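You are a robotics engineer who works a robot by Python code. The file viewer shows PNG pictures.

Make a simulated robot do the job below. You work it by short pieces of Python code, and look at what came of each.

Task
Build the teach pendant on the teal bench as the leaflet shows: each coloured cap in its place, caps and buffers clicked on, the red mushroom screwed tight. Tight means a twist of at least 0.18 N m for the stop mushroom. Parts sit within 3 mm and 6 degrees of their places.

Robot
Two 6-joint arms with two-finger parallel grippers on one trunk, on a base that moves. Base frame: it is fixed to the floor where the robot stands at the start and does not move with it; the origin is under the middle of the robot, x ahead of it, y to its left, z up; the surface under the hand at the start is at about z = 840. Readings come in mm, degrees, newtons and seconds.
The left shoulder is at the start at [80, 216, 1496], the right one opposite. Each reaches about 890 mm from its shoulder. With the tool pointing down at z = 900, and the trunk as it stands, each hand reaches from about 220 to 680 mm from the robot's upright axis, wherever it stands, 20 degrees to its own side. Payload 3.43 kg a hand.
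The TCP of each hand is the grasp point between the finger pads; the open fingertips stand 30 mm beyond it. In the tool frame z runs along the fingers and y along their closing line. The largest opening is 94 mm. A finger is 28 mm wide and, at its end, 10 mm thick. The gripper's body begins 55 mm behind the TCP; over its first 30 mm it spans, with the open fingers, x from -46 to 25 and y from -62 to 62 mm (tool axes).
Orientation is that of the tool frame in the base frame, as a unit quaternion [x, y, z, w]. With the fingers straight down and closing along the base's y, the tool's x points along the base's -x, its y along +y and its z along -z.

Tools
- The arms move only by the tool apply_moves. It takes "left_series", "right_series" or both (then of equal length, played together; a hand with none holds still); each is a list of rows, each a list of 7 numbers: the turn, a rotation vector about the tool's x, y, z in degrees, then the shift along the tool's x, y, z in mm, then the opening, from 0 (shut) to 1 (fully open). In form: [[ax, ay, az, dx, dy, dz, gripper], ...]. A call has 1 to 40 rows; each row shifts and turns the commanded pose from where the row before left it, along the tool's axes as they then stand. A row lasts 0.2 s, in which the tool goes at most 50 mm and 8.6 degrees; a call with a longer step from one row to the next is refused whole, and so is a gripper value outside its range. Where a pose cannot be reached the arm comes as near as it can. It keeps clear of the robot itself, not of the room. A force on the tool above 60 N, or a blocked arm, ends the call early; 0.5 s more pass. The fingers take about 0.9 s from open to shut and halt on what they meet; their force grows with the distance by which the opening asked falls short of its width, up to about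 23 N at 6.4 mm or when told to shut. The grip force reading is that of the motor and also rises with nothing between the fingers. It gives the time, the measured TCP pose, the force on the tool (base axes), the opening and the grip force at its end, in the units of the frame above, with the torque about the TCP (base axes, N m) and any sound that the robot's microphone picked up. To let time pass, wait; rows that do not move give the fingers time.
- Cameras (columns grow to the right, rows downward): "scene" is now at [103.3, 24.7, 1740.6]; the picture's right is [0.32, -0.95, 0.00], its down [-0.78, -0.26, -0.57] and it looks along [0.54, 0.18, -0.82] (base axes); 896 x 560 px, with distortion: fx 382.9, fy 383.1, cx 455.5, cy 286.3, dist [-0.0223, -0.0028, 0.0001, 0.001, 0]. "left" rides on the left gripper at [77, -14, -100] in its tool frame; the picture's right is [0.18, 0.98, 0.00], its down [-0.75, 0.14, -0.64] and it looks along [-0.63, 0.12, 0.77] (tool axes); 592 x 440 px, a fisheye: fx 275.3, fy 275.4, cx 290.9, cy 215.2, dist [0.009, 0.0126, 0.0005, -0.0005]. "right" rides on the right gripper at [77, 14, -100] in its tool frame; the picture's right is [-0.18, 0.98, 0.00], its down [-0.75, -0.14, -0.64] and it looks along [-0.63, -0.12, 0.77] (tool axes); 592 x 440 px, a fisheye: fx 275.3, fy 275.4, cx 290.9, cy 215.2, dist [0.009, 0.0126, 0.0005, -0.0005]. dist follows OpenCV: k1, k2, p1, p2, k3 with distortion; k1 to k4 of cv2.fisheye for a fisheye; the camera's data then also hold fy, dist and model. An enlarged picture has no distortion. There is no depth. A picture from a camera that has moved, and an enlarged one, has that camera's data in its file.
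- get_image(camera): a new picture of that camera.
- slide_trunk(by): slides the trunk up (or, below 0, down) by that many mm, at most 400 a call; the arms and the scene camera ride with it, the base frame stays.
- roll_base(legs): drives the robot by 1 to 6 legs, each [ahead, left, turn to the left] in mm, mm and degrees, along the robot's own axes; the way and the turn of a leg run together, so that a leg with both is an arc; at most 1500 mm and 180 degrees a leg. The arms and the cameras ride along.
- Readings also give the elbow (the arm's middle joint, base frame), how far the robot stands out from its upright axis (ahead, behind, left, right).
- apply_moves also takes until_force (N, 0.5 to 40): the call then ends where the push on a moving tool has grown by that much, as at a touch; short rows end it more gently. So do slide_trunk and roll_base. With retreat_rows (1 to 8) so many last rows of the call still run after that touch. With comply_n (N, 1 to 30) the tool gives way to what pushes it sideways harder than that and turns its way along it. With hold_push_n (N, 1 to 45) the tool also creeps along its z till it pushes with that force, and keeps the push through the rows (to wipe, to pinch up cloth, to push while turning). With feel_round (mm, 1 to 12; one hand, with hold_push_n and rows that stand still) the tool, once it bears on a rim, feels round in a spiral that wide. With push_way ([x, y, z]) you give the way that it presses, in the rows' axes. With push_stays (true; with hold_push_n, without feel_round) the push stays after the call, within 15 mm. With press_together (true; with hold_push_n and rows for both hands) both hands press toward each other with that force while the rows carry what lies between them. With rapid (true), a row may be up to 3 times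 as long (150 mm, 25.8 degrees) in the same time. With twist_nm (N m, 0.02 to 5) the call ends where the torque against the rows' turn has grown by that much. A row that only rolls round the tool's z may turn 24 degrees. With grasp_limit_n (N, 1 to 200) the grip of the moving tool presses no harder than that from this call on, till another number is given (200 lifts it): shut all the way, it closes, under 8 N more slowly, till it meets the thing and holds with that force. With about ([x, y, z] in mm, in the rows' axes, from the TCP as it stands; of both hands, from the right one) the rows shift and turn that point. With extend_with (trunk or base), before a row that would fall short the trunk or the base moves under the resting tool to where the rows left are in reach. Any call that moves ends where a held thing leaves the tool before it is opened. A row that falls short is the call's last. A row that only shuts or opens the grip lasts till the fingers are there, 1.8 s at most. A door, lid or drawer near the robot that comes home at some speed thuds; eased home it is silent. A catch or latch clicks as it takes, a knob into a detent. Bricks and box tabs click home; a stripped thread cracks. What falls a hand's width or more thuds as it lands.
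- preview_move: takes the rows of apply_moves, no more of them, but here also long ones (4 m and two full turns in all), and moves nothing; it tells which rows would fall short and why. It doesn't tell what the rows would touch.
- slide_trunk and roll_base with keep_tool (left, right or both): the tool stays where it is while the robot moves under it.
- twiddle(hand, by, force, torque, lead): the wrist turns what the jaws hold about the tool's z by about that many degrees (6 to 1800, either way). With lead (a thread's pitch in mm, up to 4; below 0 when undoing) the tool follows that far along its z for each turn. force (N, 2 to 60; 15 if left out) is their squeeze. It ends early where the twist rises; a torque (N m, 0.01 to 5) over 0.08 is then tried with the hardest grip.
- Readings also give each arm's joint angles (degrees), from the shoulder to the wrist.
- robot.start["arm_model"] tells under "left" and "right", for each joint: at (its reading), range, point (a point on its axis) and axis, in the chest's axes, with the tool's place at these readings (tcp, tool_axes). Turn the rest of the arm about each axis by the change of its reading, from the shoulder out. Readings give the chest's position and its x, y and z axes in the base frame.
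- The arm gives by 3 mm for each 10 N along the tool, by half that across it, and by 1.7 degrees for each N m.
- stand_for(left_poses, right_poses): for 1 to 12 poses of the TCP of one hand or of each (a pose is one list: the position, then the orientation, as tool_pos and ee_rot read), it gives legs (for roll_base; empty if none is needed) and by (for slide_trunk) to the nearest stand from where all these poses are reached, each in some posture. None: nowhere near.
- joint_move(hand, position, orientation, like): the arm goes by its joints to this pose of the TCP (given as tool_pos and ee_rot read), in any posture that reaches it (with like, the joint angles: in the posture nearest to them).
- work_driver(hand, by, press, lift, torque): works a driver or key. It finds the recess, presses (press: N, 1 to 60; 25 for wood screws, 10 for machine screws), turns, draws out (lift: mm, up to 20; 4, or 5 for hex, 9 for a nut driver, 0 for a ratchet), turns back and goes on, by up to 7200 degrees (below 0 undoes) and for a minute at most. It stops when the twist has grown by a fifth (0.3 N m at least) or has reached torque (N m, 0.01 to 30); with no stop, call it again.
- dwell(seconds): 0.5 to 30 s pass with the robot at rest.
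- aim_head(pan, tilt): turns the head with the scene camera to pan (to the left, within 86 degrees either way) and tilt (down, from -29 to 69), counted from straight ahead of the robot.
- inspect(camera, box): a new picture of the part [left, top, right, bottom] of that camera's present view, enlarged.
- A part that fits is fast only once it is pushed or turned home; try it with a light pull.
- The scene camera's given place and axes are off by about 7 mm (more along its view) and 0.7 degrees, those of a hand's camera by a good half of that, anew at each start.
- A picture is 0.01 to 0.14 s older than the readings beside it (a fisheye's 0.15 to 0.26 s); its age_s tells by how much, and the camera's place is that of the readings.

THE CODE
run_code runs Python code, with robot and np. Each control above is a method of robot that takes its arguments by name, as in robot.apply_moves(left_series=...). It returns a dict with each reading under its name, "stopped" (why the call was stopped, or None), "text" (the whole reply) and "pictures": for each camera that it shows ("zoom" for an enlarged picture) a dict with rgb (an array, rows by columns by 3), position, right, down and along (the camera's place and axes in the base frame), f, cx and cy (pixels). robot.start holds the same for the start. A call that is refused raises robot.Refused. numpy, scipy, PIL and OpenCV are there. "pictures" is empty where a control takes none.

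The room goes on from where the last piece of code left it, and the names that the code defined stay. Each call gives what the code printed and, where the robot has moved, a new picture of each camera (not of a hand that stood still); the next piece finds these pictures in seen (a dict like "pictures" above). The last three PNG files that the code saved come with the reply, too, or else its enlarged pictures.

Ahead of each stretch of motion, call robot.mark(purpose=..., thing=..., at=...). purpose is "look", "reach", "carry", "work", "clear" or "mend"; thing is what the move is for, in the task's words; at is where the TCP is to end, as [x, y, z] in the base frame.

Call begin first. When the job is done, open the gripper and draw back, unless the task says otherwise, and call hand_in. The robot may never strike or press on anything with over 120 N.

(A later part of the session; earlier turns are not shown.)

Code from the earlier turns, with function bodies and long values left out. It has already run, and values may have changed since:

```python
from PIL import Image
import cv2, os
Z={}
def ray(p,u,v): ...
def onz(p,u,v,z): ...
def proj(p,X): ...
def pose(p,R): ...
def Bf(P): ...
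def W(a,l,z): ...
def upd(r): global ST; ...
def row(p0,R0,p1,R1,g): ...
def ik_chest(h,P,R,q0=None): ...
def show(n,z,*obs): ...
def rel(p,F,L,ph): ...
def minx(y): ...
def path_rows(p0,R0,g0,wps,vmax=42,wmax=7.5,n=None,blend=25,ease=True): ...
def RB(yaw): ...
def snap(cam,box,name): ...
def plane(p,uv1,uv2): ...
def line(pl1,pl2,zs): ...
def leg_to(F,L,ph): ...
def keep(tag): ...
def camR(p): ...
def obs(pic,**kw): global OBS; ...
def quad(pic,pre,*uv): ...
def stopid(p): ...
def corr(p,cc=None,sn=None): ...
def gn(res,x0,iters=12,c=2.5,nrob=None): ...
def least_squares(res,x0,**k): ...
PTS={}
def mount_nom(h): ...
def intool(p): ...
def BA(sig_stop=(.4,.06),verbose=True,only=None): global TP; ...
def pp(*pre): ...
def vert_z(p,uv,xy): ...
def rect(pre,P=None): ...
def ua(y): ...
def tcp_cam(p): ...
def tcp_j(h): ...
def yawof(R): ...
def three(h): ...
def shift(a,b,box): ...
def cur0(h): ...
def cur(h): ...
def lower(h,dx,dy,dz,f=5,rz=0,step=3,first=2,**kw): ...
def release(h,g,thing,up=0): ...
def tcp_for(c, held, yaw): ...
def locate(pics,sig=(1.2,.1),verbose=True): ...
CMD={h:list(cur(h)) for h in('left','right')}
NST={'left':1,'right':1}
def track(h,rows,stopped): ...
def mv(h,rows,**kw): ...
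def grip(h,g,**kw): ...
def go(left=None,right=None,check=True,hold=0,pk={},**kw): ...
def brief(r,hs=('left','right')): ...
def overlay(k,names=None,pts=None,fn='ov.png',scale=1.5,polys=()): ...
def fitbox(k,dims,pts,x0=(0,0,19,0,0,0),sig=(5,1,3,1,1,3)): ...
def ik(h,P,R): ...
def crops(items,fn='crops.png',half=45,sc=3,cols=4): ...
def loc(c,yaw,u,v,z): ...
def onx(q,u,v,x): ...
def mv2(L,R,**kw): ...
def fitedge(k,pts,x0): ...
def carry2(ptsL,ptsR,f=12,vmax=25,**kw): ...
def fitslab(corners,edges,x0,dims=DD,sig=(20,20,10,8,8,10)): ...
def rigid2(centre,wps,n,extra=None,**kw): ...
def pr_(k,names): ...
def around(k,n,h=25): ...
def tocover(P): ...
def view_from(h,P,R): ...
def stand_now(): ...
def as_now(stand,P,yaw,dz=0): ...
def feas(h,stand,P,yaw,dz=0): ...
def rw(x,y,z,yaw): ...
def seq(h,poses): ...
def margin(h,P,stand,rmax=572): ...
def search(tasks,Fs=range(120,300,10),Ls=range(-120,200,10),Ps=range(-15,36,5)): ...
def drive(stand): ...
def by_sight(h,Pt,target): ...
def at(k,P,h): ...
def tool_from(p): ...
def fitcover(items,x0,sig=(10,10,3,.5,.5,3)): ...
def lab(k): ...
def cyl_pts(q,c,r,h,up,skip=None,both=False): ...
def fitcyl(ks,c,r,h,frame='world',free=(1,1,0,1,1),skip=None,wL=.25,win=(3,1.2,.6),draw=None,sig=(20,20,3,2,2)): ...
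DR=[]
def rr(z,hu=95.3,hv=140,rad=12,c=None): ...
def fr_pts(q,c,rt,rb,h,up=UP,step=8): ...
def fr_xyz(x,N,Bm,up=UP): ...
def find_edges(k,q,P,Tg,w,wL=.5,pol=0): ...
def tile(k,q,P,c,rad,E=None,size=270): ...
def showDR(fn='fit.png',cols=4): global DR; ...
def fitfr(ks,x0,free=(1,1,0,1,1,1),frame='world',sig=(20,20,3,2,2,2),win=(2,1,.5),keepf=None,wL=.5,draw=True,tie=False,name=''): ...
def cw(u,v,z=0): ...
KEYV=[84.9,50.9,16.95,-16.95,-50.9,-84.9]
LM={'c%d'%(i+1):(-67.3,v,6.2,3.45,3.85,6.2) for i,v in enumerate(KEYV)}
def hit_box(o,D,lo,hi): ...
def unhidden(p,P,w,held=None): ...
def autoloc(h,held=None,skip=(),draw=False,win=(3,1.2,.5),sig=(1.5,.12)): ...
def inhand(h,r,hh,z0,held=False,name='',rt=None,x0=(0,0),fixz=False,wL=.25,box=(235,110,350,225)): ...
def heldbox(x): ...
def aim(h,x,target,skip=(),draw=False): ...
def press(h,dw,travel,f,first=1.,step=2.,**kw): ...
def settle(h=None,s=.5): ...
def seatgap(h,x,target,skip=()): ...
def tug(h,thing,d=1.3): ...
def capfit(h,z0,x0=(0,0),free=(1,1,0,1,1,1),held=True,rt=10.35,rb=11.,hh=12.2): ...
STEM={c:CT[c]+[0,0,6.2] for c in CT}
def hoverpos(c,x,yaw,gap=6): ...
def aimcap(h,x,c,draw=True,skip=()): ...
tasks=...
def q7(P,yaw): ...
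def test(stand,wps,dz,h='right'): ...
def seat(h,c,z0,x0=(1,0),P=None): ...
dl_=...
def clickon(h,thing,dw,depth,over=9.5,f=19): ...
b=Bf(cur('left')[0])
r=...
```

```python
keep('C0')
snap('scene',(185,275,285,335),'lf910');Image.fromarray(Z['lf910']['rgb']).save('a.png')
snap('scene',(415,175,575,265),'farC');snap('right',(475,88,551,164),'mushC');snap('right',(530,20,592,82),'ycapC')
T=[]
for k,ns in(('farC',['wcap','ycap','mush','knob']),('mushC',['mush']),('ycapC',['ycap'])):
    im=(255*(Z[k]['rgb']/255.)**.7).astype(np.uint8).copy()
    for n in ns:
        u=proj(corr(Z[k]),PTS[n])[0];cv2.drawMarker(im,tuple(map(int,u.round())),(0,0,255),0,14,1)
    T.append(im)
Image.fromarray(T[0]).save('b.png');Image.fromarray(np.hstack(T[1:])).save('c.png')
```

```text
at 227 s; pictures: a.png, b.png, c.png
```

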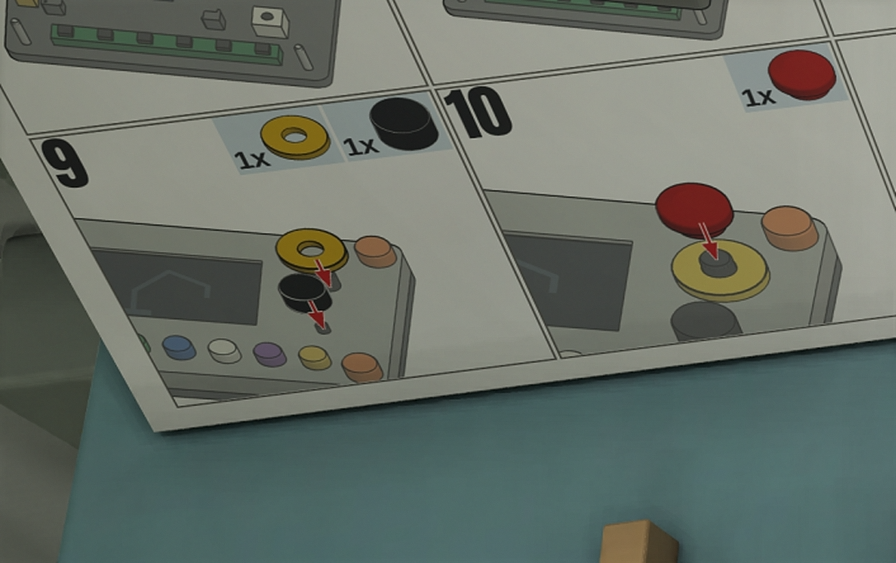

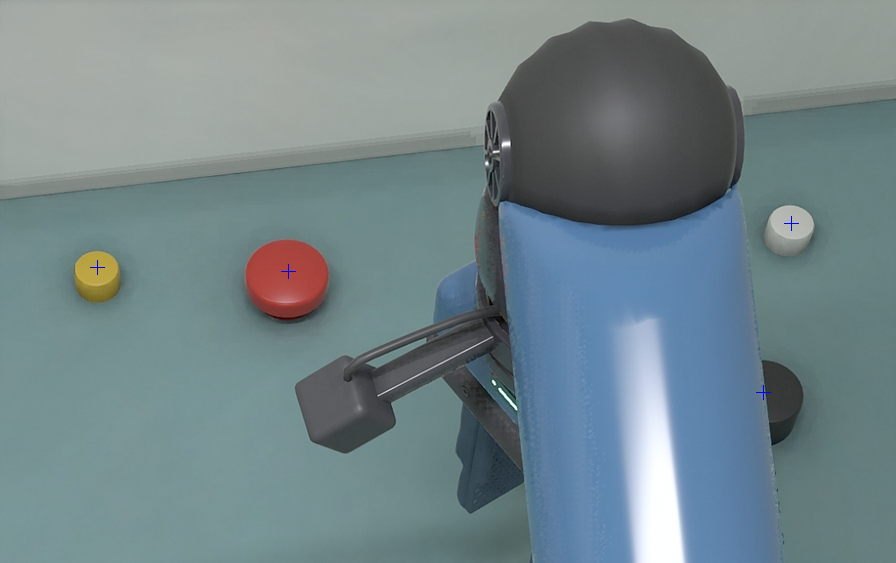

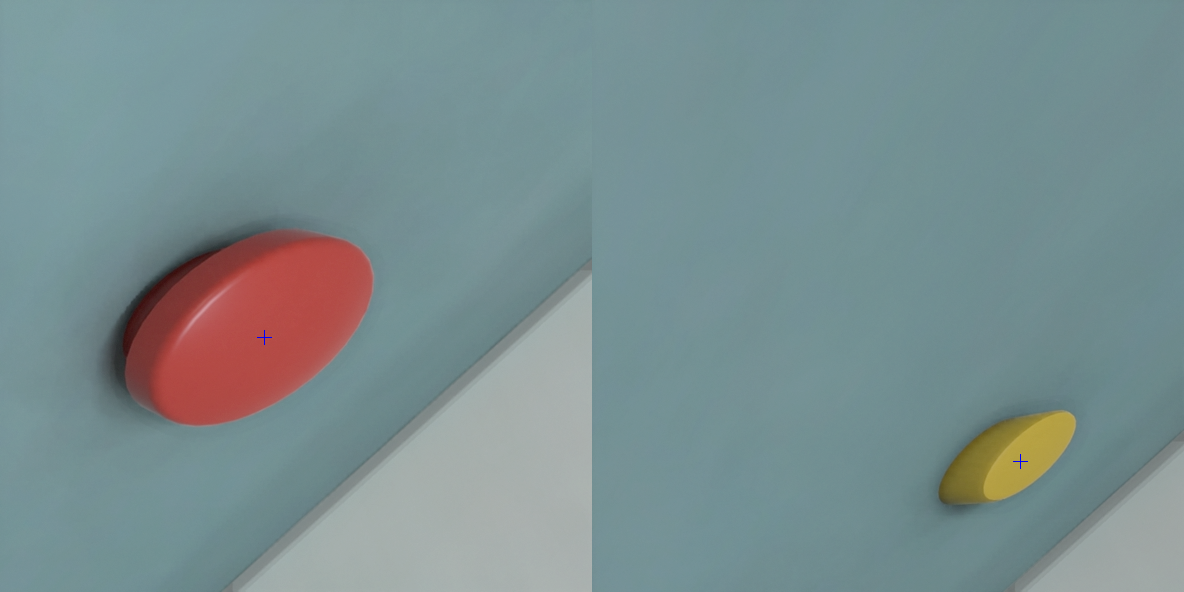

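```python
q=corr(Z['farC'])
for u,v in((20,196),(300,167),(450,151),(850,103),(20,181),(450,135)): print(Bf(onz(q,u,v,841.2)).round(1))
for u,v in((790,223),(97,267)): print('cap',Bf(onz(q,u,v,853.4)).round(1))
q=corr(Z['ycapC']);print('ycap',Bf(onz(q,1029-592,457,853.4)).round(1))
q=corr(Z['mushC']);print('wall',Bf(onz(q,400,428,841.2)).round(1))
sc=stand_now();print([round(margin(h,P,sc,rmax=590)) for h,P in tasks])
```

```text
[1067.9   20.7  841.2]
[1068.3 -119.7  841.2]
[1068.8 -195.8  841.2]
[1073.6 -402.5  841.2]
[1077.4   19.9  841.2]
[1079.  -197.6  841.2]
cap [ 993.4 -348.5  853.4]
cap [1010.   -12.9  853.4]
ycap [1011.2  -11.5  853.4]
wall [1070.3 -110.2  841.2]
[23, 20, 152, 128, 61, 39, 5, 52, 98]
at 227 s; pictures: none, as the robot has not moved
```

```python
def prof(k,u,v0,v1):
    im=cv2.GaussianBlur(Z[k]['rgb'].astype(np.float32),(0,0),1);return im[v0:v1,u].mean(1)
a=Z['farC']['rgb'][120:200,260:460];b=Z['mushC']['rgb'][380:500,320:470]
def st(im,s):
    im=cv2.resize(im,None,fx=s,fy=s,interpolation=cv2.INTER_CUBIC).astype(float);lo,hi=np.percentile(im,[1,99]);return np.clip((im-lo)/(hi-lo)*255,0,255).astype(np.uint8)
A,B=st(a,4),st(b,4);cv=np.zeros((480,1400,3),np.uint8);cv[:320,:800]=A;cv[:,800:]=B;Image.fromarray(cv).save('wall.png')
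print(prof('farC',400,130,165).round(0));print(prof('mushC',400,415,460).round(0))
```

```text
[130. 130. 130. 130. 127. 122. 119. 118. 116. 112. 109. 107. 104.  99.  98.  98.  98.  98.  98.  98.  98.  97.  94.  88.  78.  74.  77.  81.  82.  82.  82.
  82.  83.  83.  83.]
[ 92.  91.  91.  91.  91.  91.  91.  90.  90.  90.  89.  87.  84.  82.  81.  85.  91.  97. 100. 101. 102. 102. 102. 103. 103. 104. 105. 106. 108. 112. 119.
 125. 129. 130. 131. 133. 136. 140. 142. 142. 143. 142. 142. 143. 143.]
at 227 s; pictures: wall.png
```

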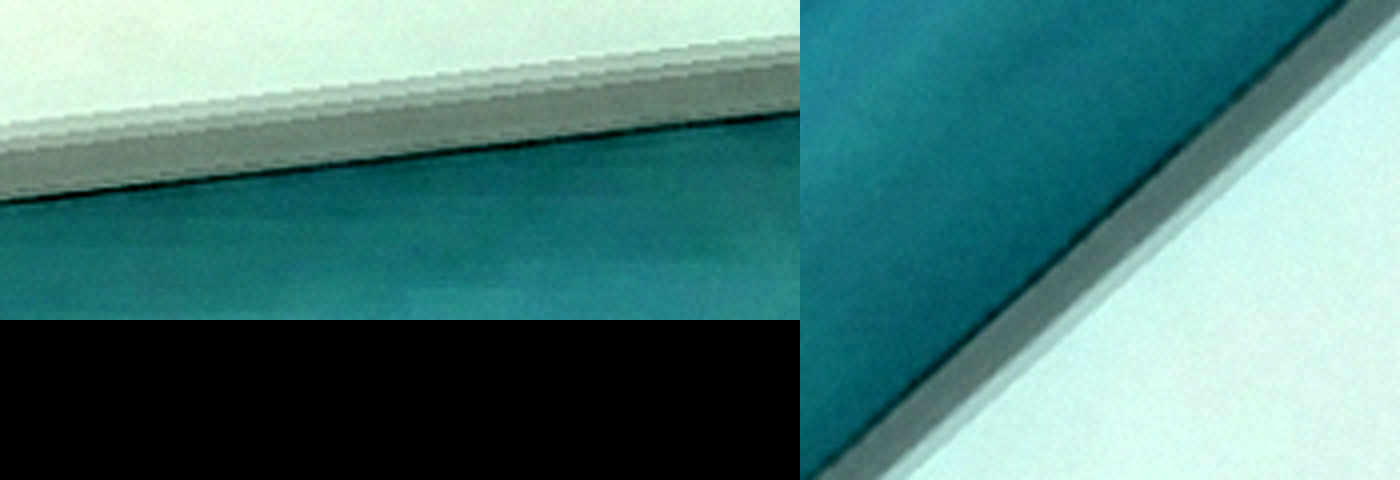

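```python
for vs,vh in((154.5,429.5),(142,445),(134.5,451)):
    o1,d1=ray(corr(Z['farC']),400,vs);o2,d2=ray(corr(Z['mushC']),400,vh)
    o1,d1,o2,d2=[Bf(t)[[0,2]] for t in(o1,d1,o2,d2)]
    t=np.linalg.solve(np.c_[d1,-d2],o2-o1);print((o1+t[0]*d1).round(1),np.degrees(np.arctan2(-d1[1],d1[0])).round(),np.degrees(np.arctan2(-d2[1],d2[0])).round())
# wall corner from two stands
print([k for k in Z if Z[k].get('cam')=='scene' and Z[k]['rgb'] is not None][-14:])
```

```text
[1068.4  842.9] 50.0 36.0
[1081.5  836.8] 50.0 35.0
[1090.8  831.5] 50.0 35.0
['s28scene', 's29scene', 's30scene', 'ch1', 'ch1a', 'ch1b', 'ch2', 'ch3', 'j3', 'cap1scene', 'lf_top', 'C0scene', 'lf910', 'farC']
at 227 s; pictures: none, as the robot has not moved
```

```python
robot.mark(purpose='reach',thing='white cap',at=W(993.6,-348.8,877).tolist())
r=upd(robot.slide_trunk(by=-20));brief(r)
for h in CMD: CMD[h]=list(cur(h));NST[h]=1
r=go(right=[(W(985,-341,925),RB(-89),.38),(W(993.6,-348.8,900),RB(-89),.38),(W(993.6,-348.8,877.5),RB(-89),.38)],pk=dict(vmax=35,blend=15),hold=2)
if r:
    DR.clear();xr=capfit('right',24,free=(1,1,1,0,0,0),held=False);showDR()
```

```text
t=227.7 left B=[530.7 264.3 944.2] yaw=-2.44 tilt=[-0.11 -0.09] F=[-0.2 -0.2 -0.1] T=[0.01 0.02 0.01] w=35.6 gf=0.0 right B=[ 797.1 -171.3  937. ] yaw=-63.62 tilt=[ 0.04 -0.04] F=[-0.3 -0.4  0.4] T=[ 0.03 -0.01  0.02] w=36.0 gf=0.0 
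t=230.4 right B=[ 993.2 -349.5  876.3] yaw=-88.92 tilt=[ 0.17 -0.22] F=[ 0.   0.6 -0.3] T=[-0.02 -0.    0.02] w=36.0 gf=0.1 
 miss {'right': (array([-0.4, -0.7, -1.2]), array([-0.17, -0.23, -0.08]))}
right tool [-0.44 -0.45 24.41] rt,rb,h [10.35 11.   12.2 ] n 70 med 0.47 bad 8
at 230 s; pictures: scene, right, left, fit.png
```

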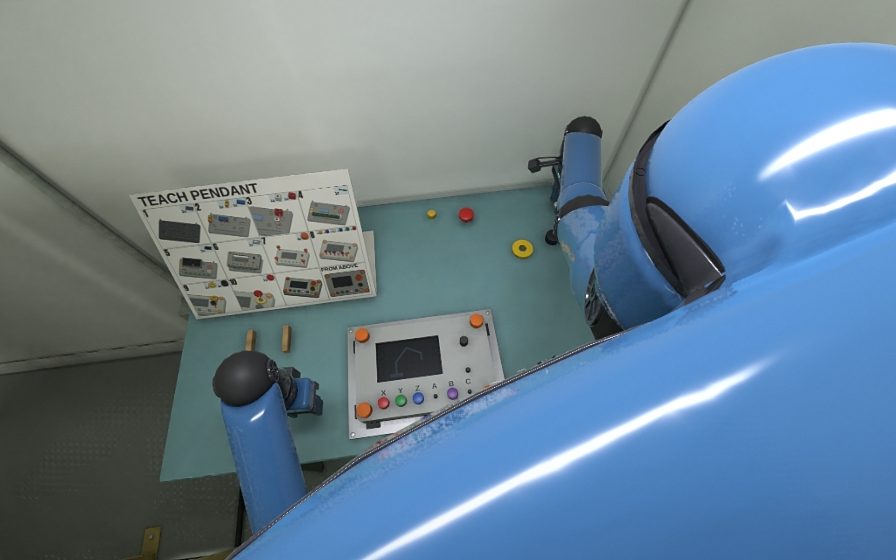

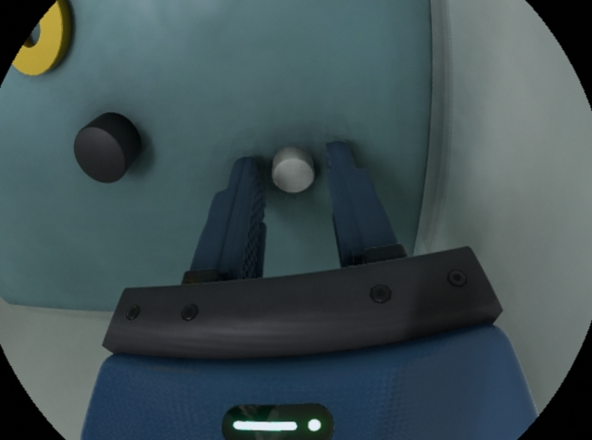

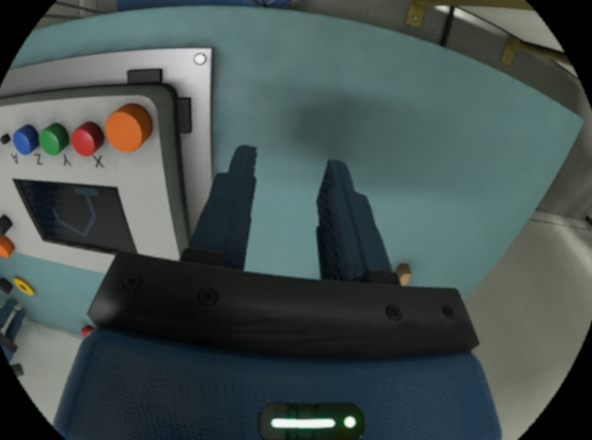

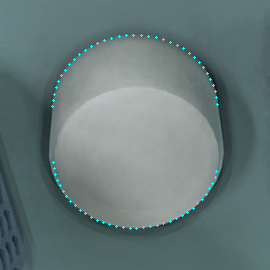

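```python
snap('right',(65,105,150,190),'knobW');snap('right',(10,0,95,85),'ringW')
DR.clear()
kn=fitfr(['knobW'],np.r_[W(895,-310,859),16.5,16.5,18],free=(1,1,0,1,1,1),win=(5,2,1,.5),wL=.5,name='knob');showDR()
Image.fromarray(np.hstack([(255*(Z[k]['rgb']/255.)**.5).astype(np.uint8) for k in('knobW','ringW')])).save('kr.png')
r=grip('right',0)
xr=capfit('right',24.2,x0=(-.4,0),free=(1,1,1,0,0,0))
tr=hoverpos(STEM['c4'],xr,-89,gap=6.5);c=Bf(cur('right')[0])
robot.mark(purpose='carry',thing='white cap',at=W(*tr).tolist())
r=go(right=[(W(c[0],c[1],915),RB(-89),0),(W(800,-193,953),RB(-89),0),(W(tr[0],tr[1],954),RB(-89),0),(W(*tr),RB(-89),0)],pk=dict(vmax=38,blend=20),hold=2)
if r: xr,dr_,Rt=aimcap('right',xr,'c4',draw=False);showDR()
```

```text
knob world [ 893.58 -311.1   859.  ] rt,rb,h [17.5  18.11 19.63] n 65 med 0.38 bad 2
t=231.2 right B=[ 993.6 -349.5  875.9] yaw=-88.92 tilt=[ 0.2  -0.27] F=[ 0.   0.1 -0.2] T=[ 0.01 -0.01 -0.02] w=20.9 gf=23.1 
right tool [-0.44 -0.23 23.54] rt,rb,h [10.35 11.   12.2 ] n 30 med 0.35 bad 1
t=235.8 right B=[530.   23.4 935.5] yaw=-88.97 tilt=[-0.15  0.32] F=[0.1 0.6 0.7] T=[0. 0. 0.] w=20.9 gf=22.4 
 miss {'right': (array([-1. , -0.3,  1.3]), array([ 0.15,  0.32, -0.03]))}
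right tool [-0.32 -0.1  23.54] rt,rb,h [10.35 11.   12.2 ] n 30 med 0.4 bad 0
right tool [-0.1  -0.05 23.16] rt,rb,h [10.35 11.   12.2 ] n 30 med 0.15 bad 0
loc right [530.94  25.34 935.93] yaw -88.96 tilt [-0.17  0.39] d [ 0.3  -0.62 -0.8  -0.01 -0.08  0.02] {'c6': (21, 0.06), 'mstem': (19, 0.11), 'of': (44, 0.06), 'on': (24, 0.03), 'wf': (30, 0.2), 'wn': (61, 0.06), 'wr': (39, 0.05)}
  offset tool [-1.97 -0.02  8.28] bench [-0.01 -1.92 -8.29]
at 236 s; pictures: scene, right, kr.png, fit.png
```

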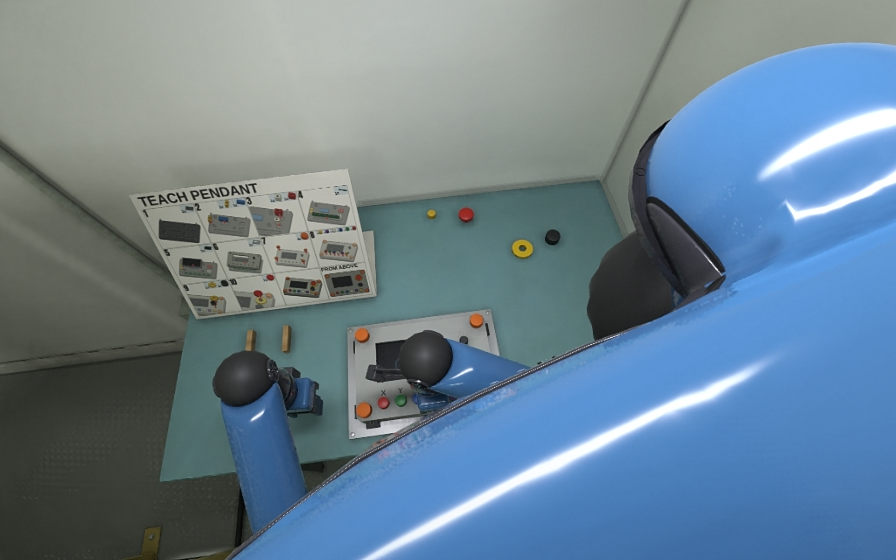

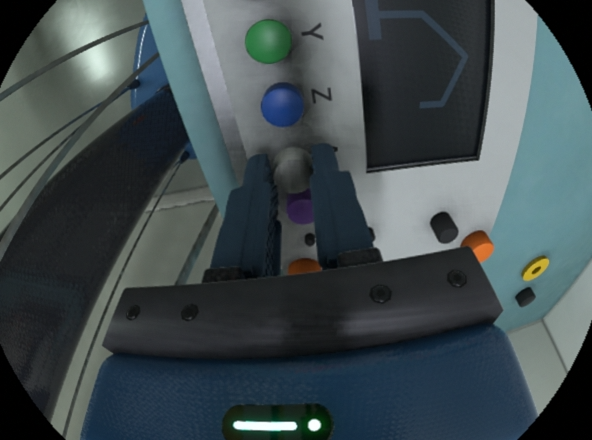

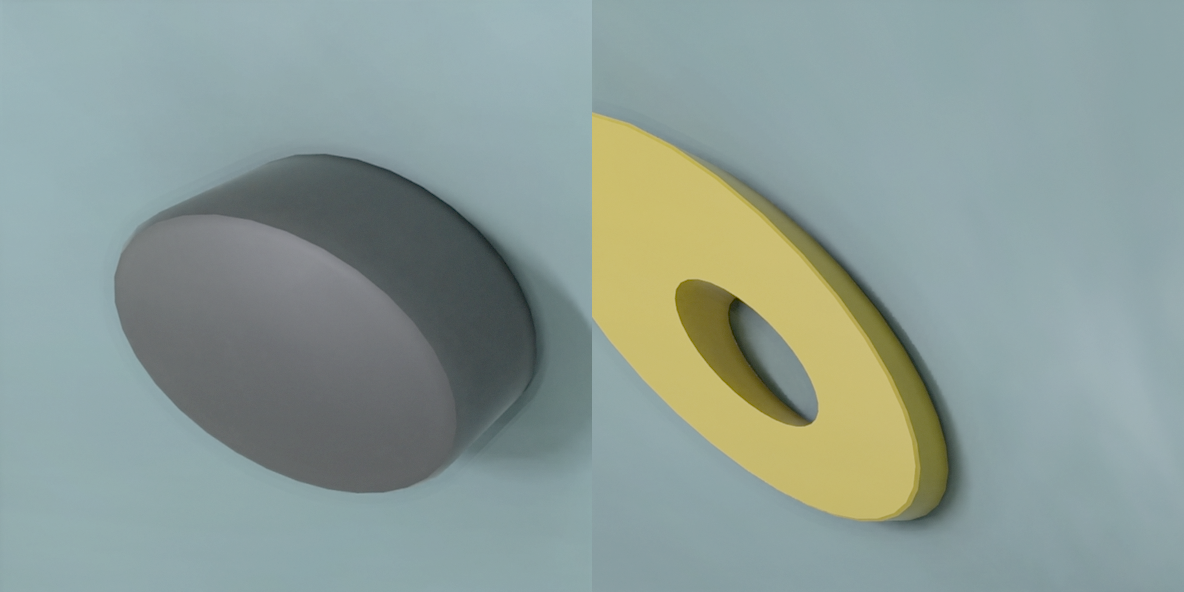

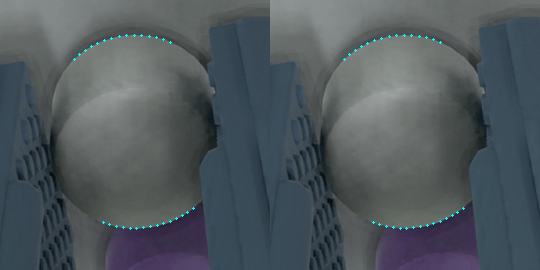

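```python
for i in (1,2,3,5): LM['k%d'%i]=(-67.3,KEYV[i-1],12.4,10.35,11.,12.2)
try: xr,dr2,Rt=aimcap('right',xr,'c4',draw=True)
except Exception as e: print('err',e)
```

```text
right tool [-0.33 -0.11 23.54] rt,rb,h [10.35 11.   12.2 ] n 30 med 0.4 bad 0
right tool [-0.1  -0.07 23.16] rt,rb,h [10.35 11.   12.2 ] n 30 med 0.17 bad 0
loc right [530.93  24.92 935.78] yaw -88.89 tilt [-0.13  0.47] d [ 0.22 -0.22 -0.41  0.08 -0.02 -0.02] {'c6': (23, 0.1), 'k2': (36, 0.2), 'k3': (43, 0.18), 'k5': (17, 0.15), 'mstem': (19, 0.16), 'of': (44, 0.06), 'on': (29, 0.03), 'wf': (30, 0.15), 'wn': (61, 0.07), 'wr': (39, 0.11)}
  offset tool [-1.62 -0.04  8.12] bench [-0.03 -1.55 -8.13]
at 236 s; pictures: loc.png
```

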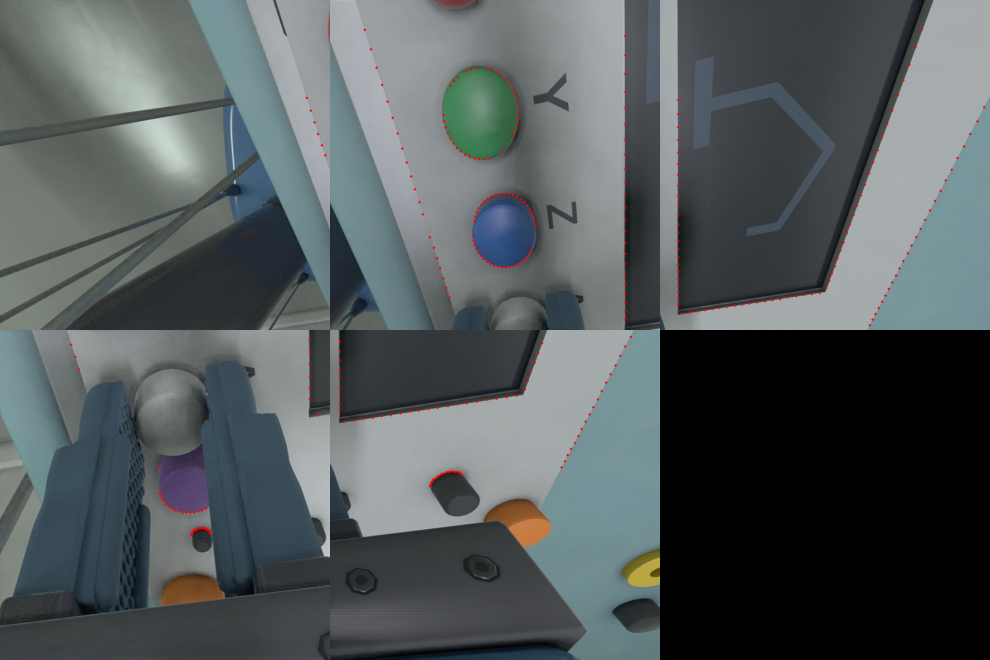

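```python
def clickon(h,thing,dw,depth,over=9.5,f=19):
    robot.mark(purpose='work',thing=thing,at=(cur(h)[0]+W(dw[0],dw[1],-depth)).tolist())
    r=press(h,dw,depth+over,f,first=1.)
    if 'snap' not in r['text']: print('NO SNAP');return r
    F=max(r[h+'_contact_force'][2],0);d=1.5+F/2.5 if r['stopped'] and F<3 else (F+3.5)/2.2
    return mv(h,[[0,0,0,0,0,-d/2,0]]*2+[[0,0,0,0,0,0,0]]*4)
r=clickon('right','white cap',[0,-1.8,0],14.5)
xr,d=seat('right','c4',22,(0,0))
```

```text
t=238.7 right B=[530.7  22.9 918.5] yaw=-89.02 tilt=[-0.24  0.45] F=[-2.  -2.2 14. ] T=[-0.01  0.05 -0.06] w=21.6 gf=23.4 heard: snap
t=240.0 right B=[532.   21.8 919.8] yaw=-88.98 tilt=[-0.21  0.29] F=[-0.7 -0.4 -6.5] T=[ 0.06  0.02 -0.03] w=21.3 gf=22.8 
right tool [-1.58 -0.15 20.46] rt,rb,h [10.35 11.   12.2 ] n 30 med 0.35 bad 3
right tool [-1.68 -0.16 20.61] rt,rb,h [10.35 11.   12.2 ] n 30 med 0.3 bad 3
loc right [531.27  23.83 917.75] yaw -88.88 tilt [-0.31  0.43] d [-0.97 -1.76  0.03  0.01 -0.02 -0.09] {'k2': (38, 0.21), 'k3': (58, 0.12), 'k5': (26, 0.18), 'of': (26, 0.1), 'on': (33, 0.09), 'wf': (30, 0.21), 'wn': (59, 0.14), 'wr': (36, 0.11)}
bottom centre rel. seat [ 0.24 -0.95 -0.77]
at 240 s; pictures: scene, right, fit.png
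```

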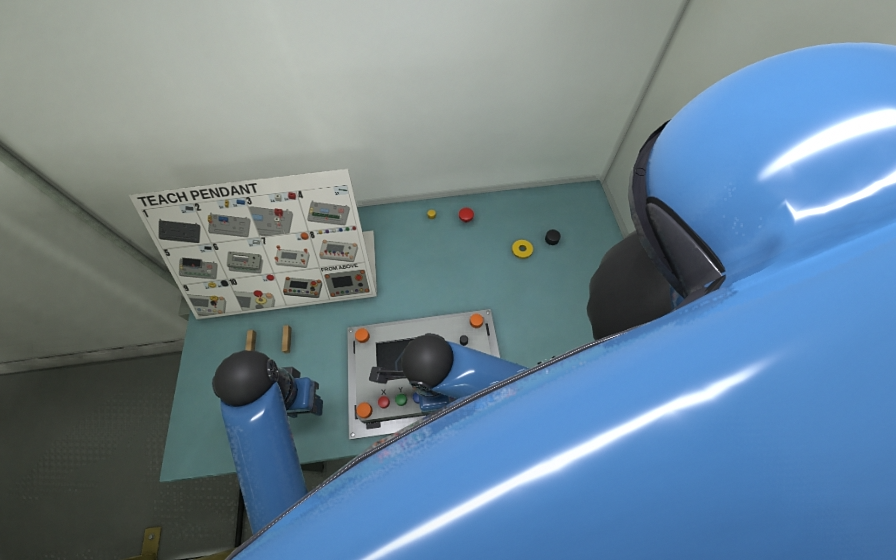

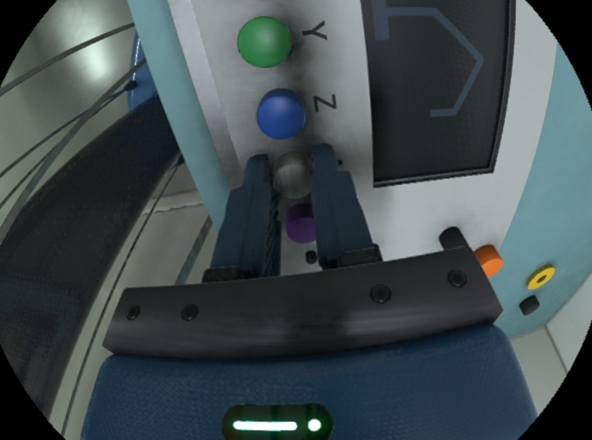

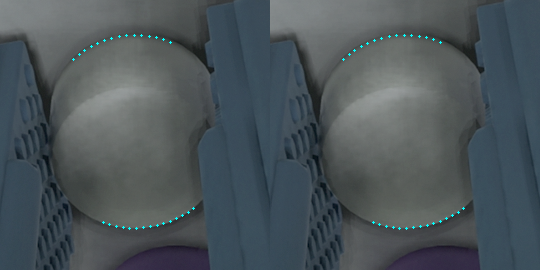

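```python
release('right',.38,'white cap',up=30)
CMD['right'][0]=cur('right')[0]+[0,0,1.]
LM.pop('c4');LM['k4']=(-67.3,KEYV[3],12.4,10.35,11.,12.2)
c=Bf(cur('right')[0])
robot.mark(purpose='reach',thing='yellow cap',at=W(1010.3,-12.4,877).tolist())
r=go(right=[(W(c[0],c[1],953),RB(-89),.38),(W(750,6,950),RB(-47),.38),(W(985,-11,928),RB(0),.38),(W(1010.3,-12.4,900),RB(0),.38),(W(1010.3,-12.4,877),RB(0),.38)],pk=dict(vmax=38,blend=15),hold=2)
if r:
    DR.clear();xr=capfit('right',24,free=(1,1,1,0,0,0),held=False);showDR()
```

```text
t=241.2 right B=[532.   22.1 919.4] yaw=-88.85 tilt=[-0.19  0.37] F=[ 0.3 -0.  -0.1] T=[-0.01  0.01 -0.02] w=36.2 gf=0.1 
t=245.2 right B=[1009.1  -13.3  876.3] yaw=-0.10 tilt=[ 0.01 -0.06] F=[-0.  -0.1  0.4] T=[-0.01  0.    0.04] w=36.2 gf=0.0 
 miss {'right': (array([-1.2, -0.9, -0.7]), array([ 0.06, -0.01,  0.1 ]))}
right tool [ 0.2   0.82 24.41] rt,rb,h [10.35 11.   12.2 ] n 72 med 0.22 bad 6
at 245 s; pictures: scene, right, fit.png
```

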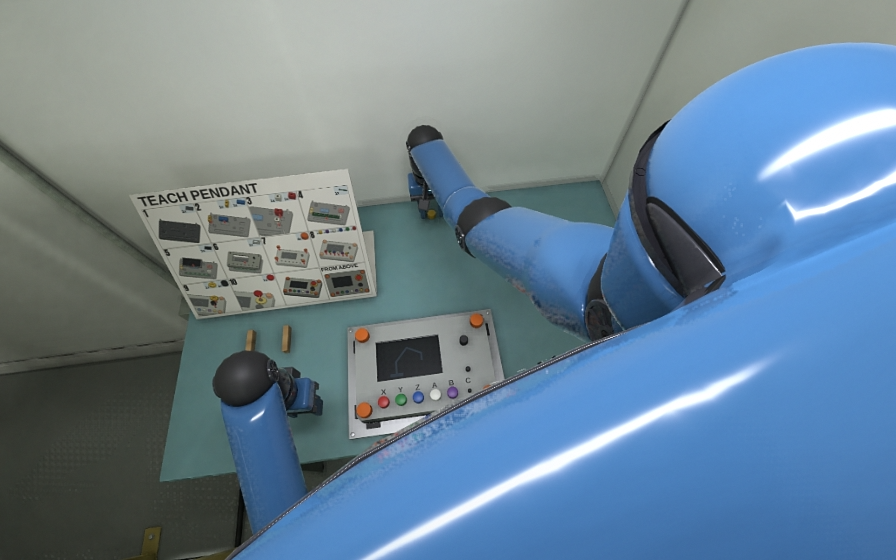

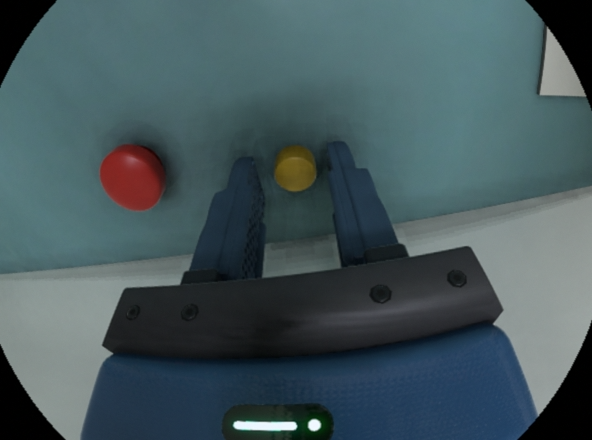

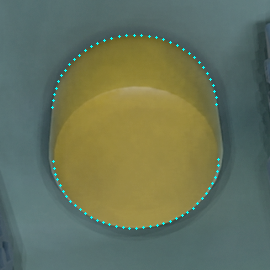

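```python
snap('right',(90,135,180,225),'mushY');Image.fromarray((255*(Z['mushY']['rgb']/255.)**.6).astype(np.uint8)).save('mu.png')
r=grip('right',0)
DR.clear();xr=capfit('right',24,x0=(0,0),free=(1,1,1,0,0,0))
tr=hoverpos(STEM['c6'],xr,-89,gap=6);c=Bf(cur('right')[0])
robot.mark(purpose='carry',thing='yellow cap',at=W(*tr).tolist())
r=go(right=[(W(c[0],c[1],905),RB(0),0),(W(980,-14,930),RB(0),0),(W(780,-27,953),RB(-40),0),(W(tr[0],tr[1],954),RB(-89),0),(W(*tr),RB(-89),0)],pk=dict(vmax=38,blend=20),hold=2)
if r: xr,dr_,Rt=aimcap('right',xr,'c6',draw=True)
```

```text
t=246.0 right B=[1009.7  -13.5  877.9] yaw=-0.16 tilt=[-0.01 -0.1 ] F=[-0.8  0.4 -0.8] T=[0.01 0.02 0.  ] w=20.6 gf=23.0 
right tool [ 0.63 -0.03 24.17] rt,rb,h [10.35 11.   12.2 ] n 30 med 0.18 bad 0
t=249.9 right B=[530.8 -45.3 935.8] yaw=-89.29 tilt=[-0.11 -0.03] F=[-0.9  0.2 -0.1] T=[ 0.04  0.01 -0.01] w=20.6 gf=23.2 
 miss {'right': (array([-0.5, -0. ,  1.5]), array([ 0.11, -0.03,  0.29]))}
right tool [ 0.68 -0.04 24.17] rt,rb,h [10.35 11.   12.2 ] n 30 med 0.17 bad 0
right tool [ 0.7  -0.01 24.15] rt,rb,h [10.35 11.   12.2 ] n 30 med 0.1 bad 0
loc right [530.57 -43.65 934.55] yaw -89.28 tilt [ 0.09 -0.03] d [-1.98 -0.99  0.56 -0.03  0.03  0.06] {'bfr': (74, 0.23), 'bnr': (8, 0.15), 'k4': (38, 0.06), 'k5': (42, 0.07), 'kstem': (162, 0.05), 'mstem': (73, 0.17), 'of': (22, 0.07), 'on': (28, 0.08), 'or': (18, 0.11), 'wf': (8, 0.04), 'wn': (5, 0.49), 'wr': (21, 0.06)}
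  offset tool [-1.63  0.69  6.28] bench [ 0.72 -1.63 -6.27]
at 250 s; pictures: scene, right, mu.png, loc.png
```

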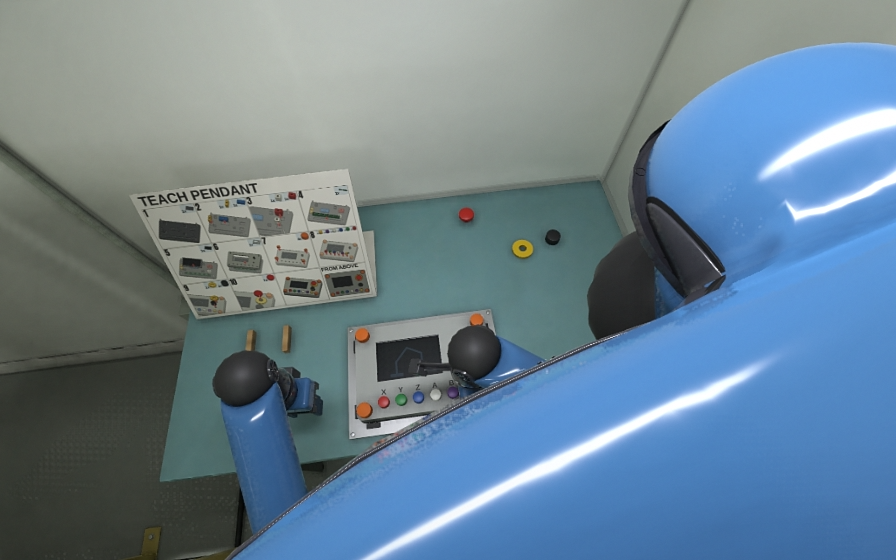

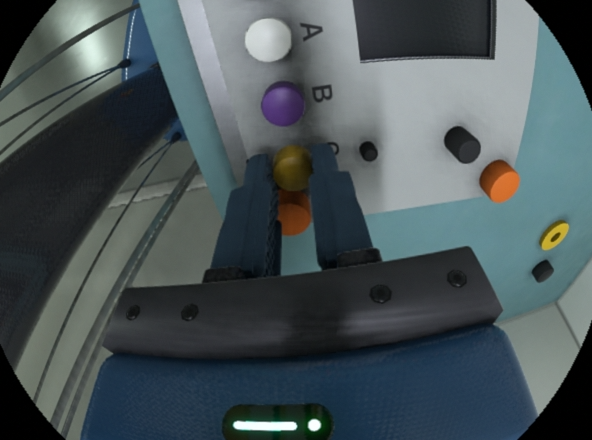

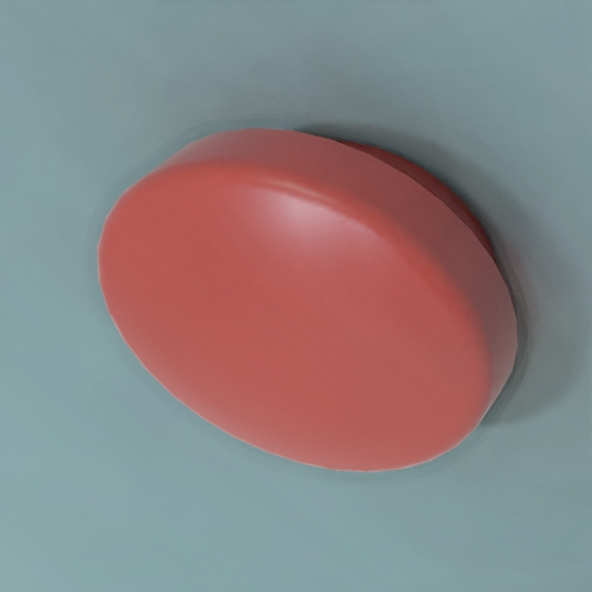

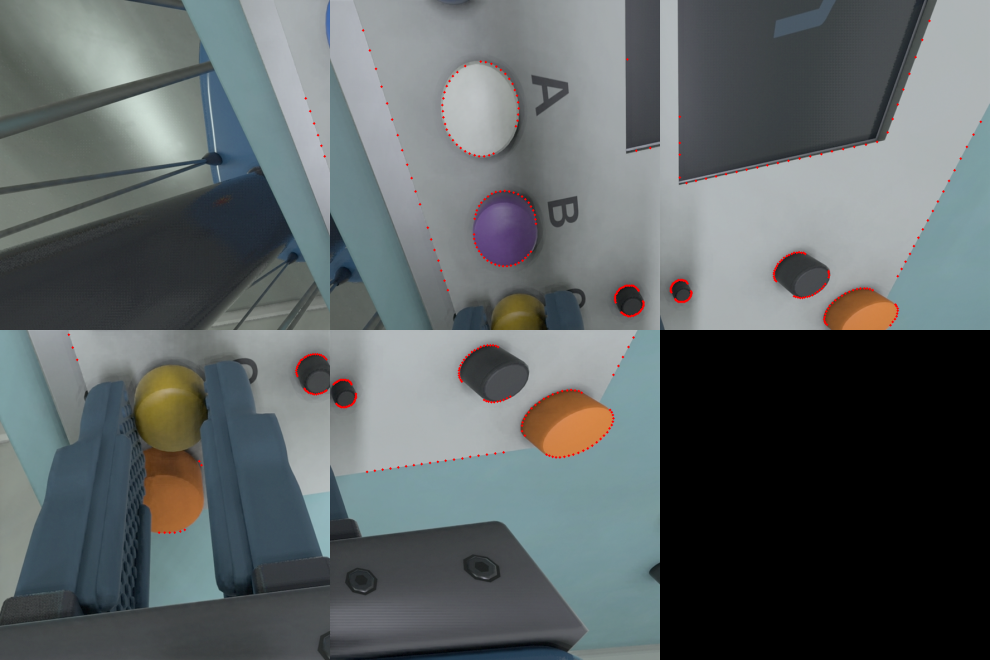

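```python
snap('right',(430,112,496,178),'mst1');snap('right',(345,128,393,176),'kst1')
Image.fromarray(np.hstack([(255*(Z[k]['rgb']/255.)**.5).astype(np.uint8) for k in('mst1','kst1')])).save('st.png')
r=clickon('right','yellow cap',dr_,12.5,over=9)
xr,d=seat('right','c6',22,(.7,0))
```

```text
t=252.9 right B=[532.3 -45.9 920.7] yaw=-89.20 tilt=[0.14 0.01] F=[ 0.7 -0.2 -2.2] T=[ 0.02 -0.08  0.01] w=20.6 gf=23.0 heard: snap | stopped in row 12 (right hand): the force on the tool changed by as much as was asked; the commanded pose now lies on the row's line, as far along as the tool got
t=254.2 right B=[531.5 -45.6 924.1] yaw=-89.29 tilt=[0.04 0.04] F=[0.8 0.1 0. ] T=[0.03 0.01 0.01] w=20.6 gf=23.1 heard: pop
right tool [ 0.42 -0.03 20.94] rt,rb,h [10.35 11.   12.2 ] n 30 med 0.18 bad 0
right tool [ 0.42 -0.02 20.94] rt,rb,h [10.35 11.   12.2 ] n 30 med 0.14 bad 0
loc right [531.13 -44.87 922.56] yaw -89.07 tilt [0.03 0.03] d [-1.66 -0.33  0.76  0.05  0.22 -0.15] {'bfr': (52, 0.09), 'bnr': (12, 0.29), 'k4': (39, 0.09), 'k5': (53, 0.06), 'kstem': (151, 0.05), 'mstem': (66, 0.22), 'of': (17, 0.11), 'on': (30, 0.11), 'or': (18, 0.09), 'wf': (8, 0.01), 'wn': (6, 0.42), 'wr': (20, 0.06)}
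bottom centre rel. seat [-0.17  0.18  3.72]
at 254 s; pictures: scene, right, st.png, fit.png
```

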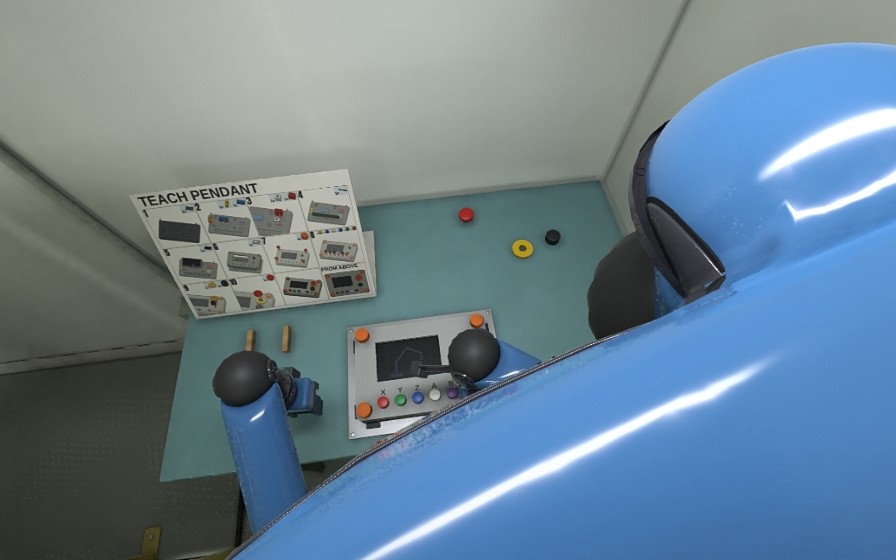

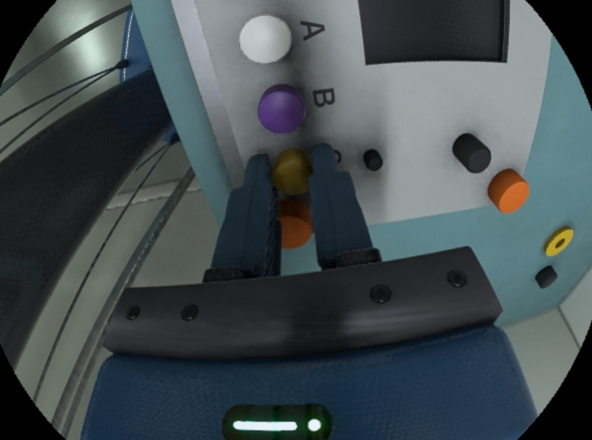

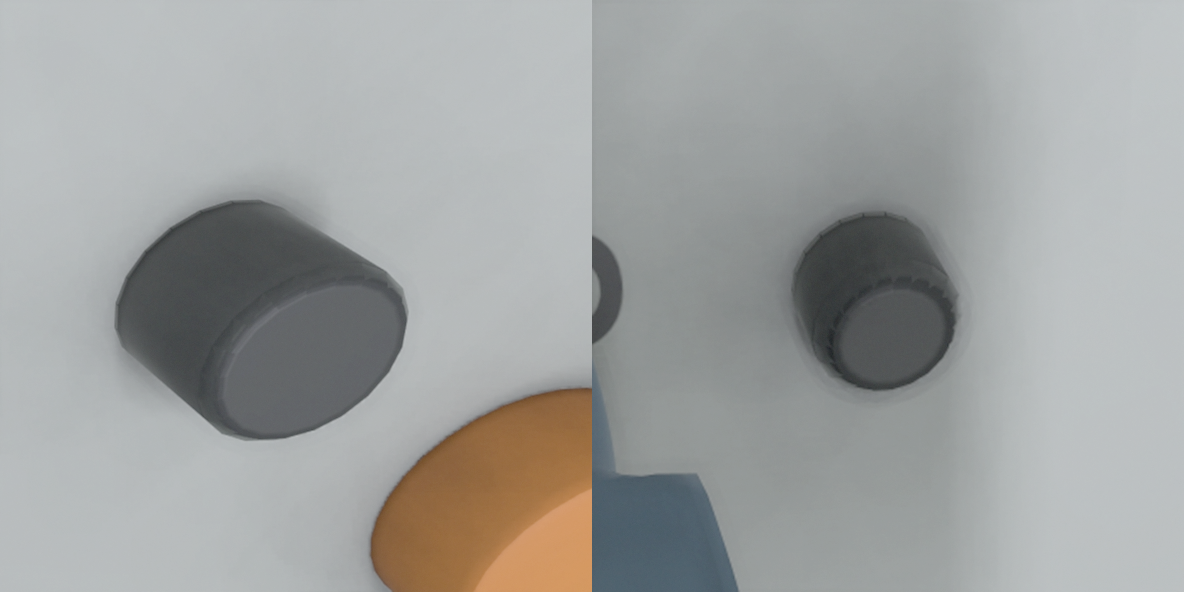

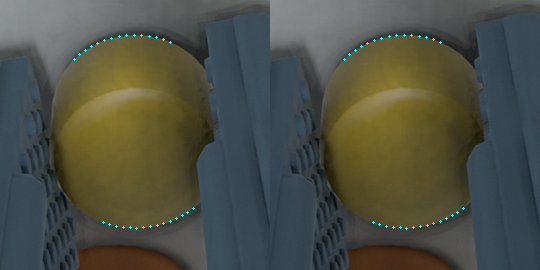

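```python
robot.mark(purpose='mend',thing='yellow cap',at=(cur('right')[0]+[0,0,-4]).tolist())
r=mv('right',[[0,0,0,0,0,-2.5,0],[0,0,0,0,0,-2.3,0]])
r=press('right',[.15,-.15,0],17,19,first=.5)
F=r['right_contact_force'][2]
if F>3 and 'snap' in r['text']:
    r=mv('right',[[0,0,0,0,0,-F/2.2/2,0]]*2+[[0,0,0,0,0,0,0]]*4)
xr,d=seat('right','c6',19,(.4,0))
```

```text
t=255.0 right B=[532.  -45.6 926.7] yaw=-89.29 tilt=[ 0.02 -0.1 ] F=[ 0.4 -0.4  0. ] T=[-0.01 -0.02 -0.01] w=20.6 gf=23.3 
t=257.8 right B=[532.7 -45.8 917.1] yaw=-89.25 tilt=[0.23 0.11] F=[1.4 0.8 0.3] T=[ 0.05 -0.01 -0.03] w=20.6 gf=23.1 heard: snap | stopped in row 10 (right hand): the force on the tool changed by as much as was asked; the commanded pose now lies on the row's line, as far along as the tool got
right tool [ 0.02 -0.07 17.96] rt,rb,h [10.35 11.   12.2 ] n 30 med 0.24 bad 0
right tool [-0.03 -0.08 18.05] rt,rb,h [10.35 11.   12.2 ] n 30 med 0.25 bad 0
loc right [531.47 -44.69 916.19] yaw -89.23 tilt [0.24 0.11] d [-2.   -1.81  0.71 -0.01 -0.04 -0.05] {'bfr': (43, 0.17), 'bnr': (10, 0.1), 'k4': (41, 0.07), 'k5': (59, 0.06), 'kstem': (126, 0.05), 'mstem': (61, 0.15), 'of': (13, 0.04), 'on': (31, 0.09), 'or': (18, 0.07), 'wf': (7, 0.02), 'wn': (3, 0.43), 'wr': (20, 0.08)}
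bottom centre rel. seat [ 0.22 -0.06  0.24]
at 258 s; pictures: scene, right, fit.png
```

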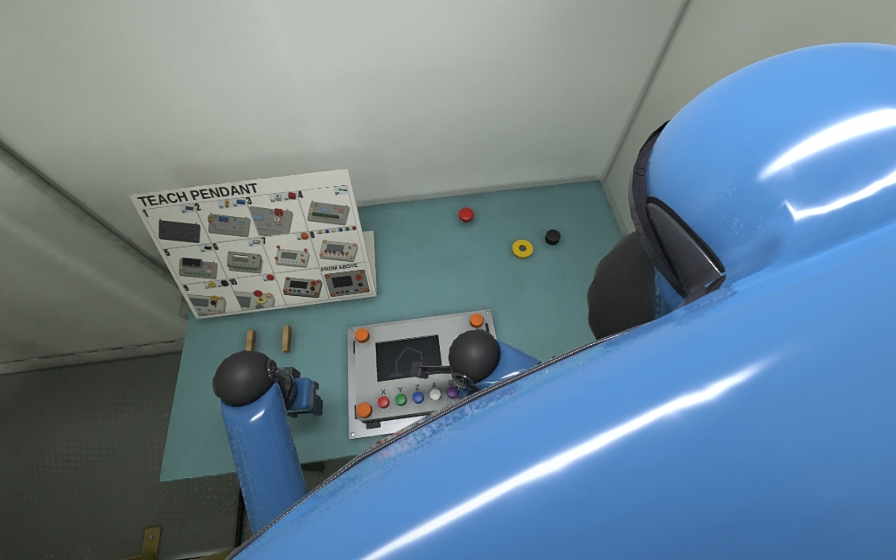

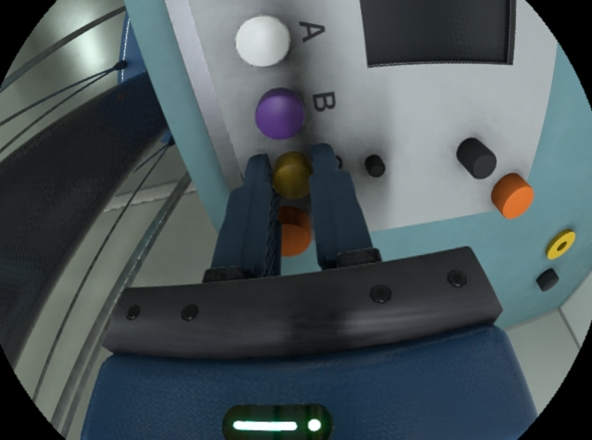

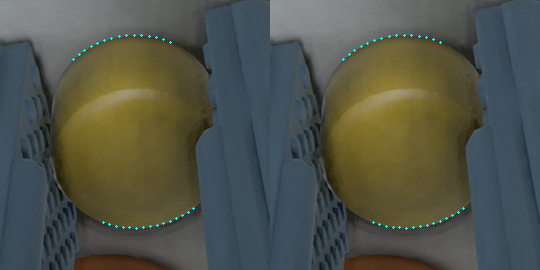

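```python
r=tug('right','yellow cap',d=1.7)
```

```text
t=258.9 right B=[532.7 -46.9 917.7] yaw=-89.30 tilt=[0.15 0.08] F=[ 0.2  1.2 -5.8] T=[0.02 0.   0.04] w=20.6 gf=23.5
at 259 s; pictures: scene
```

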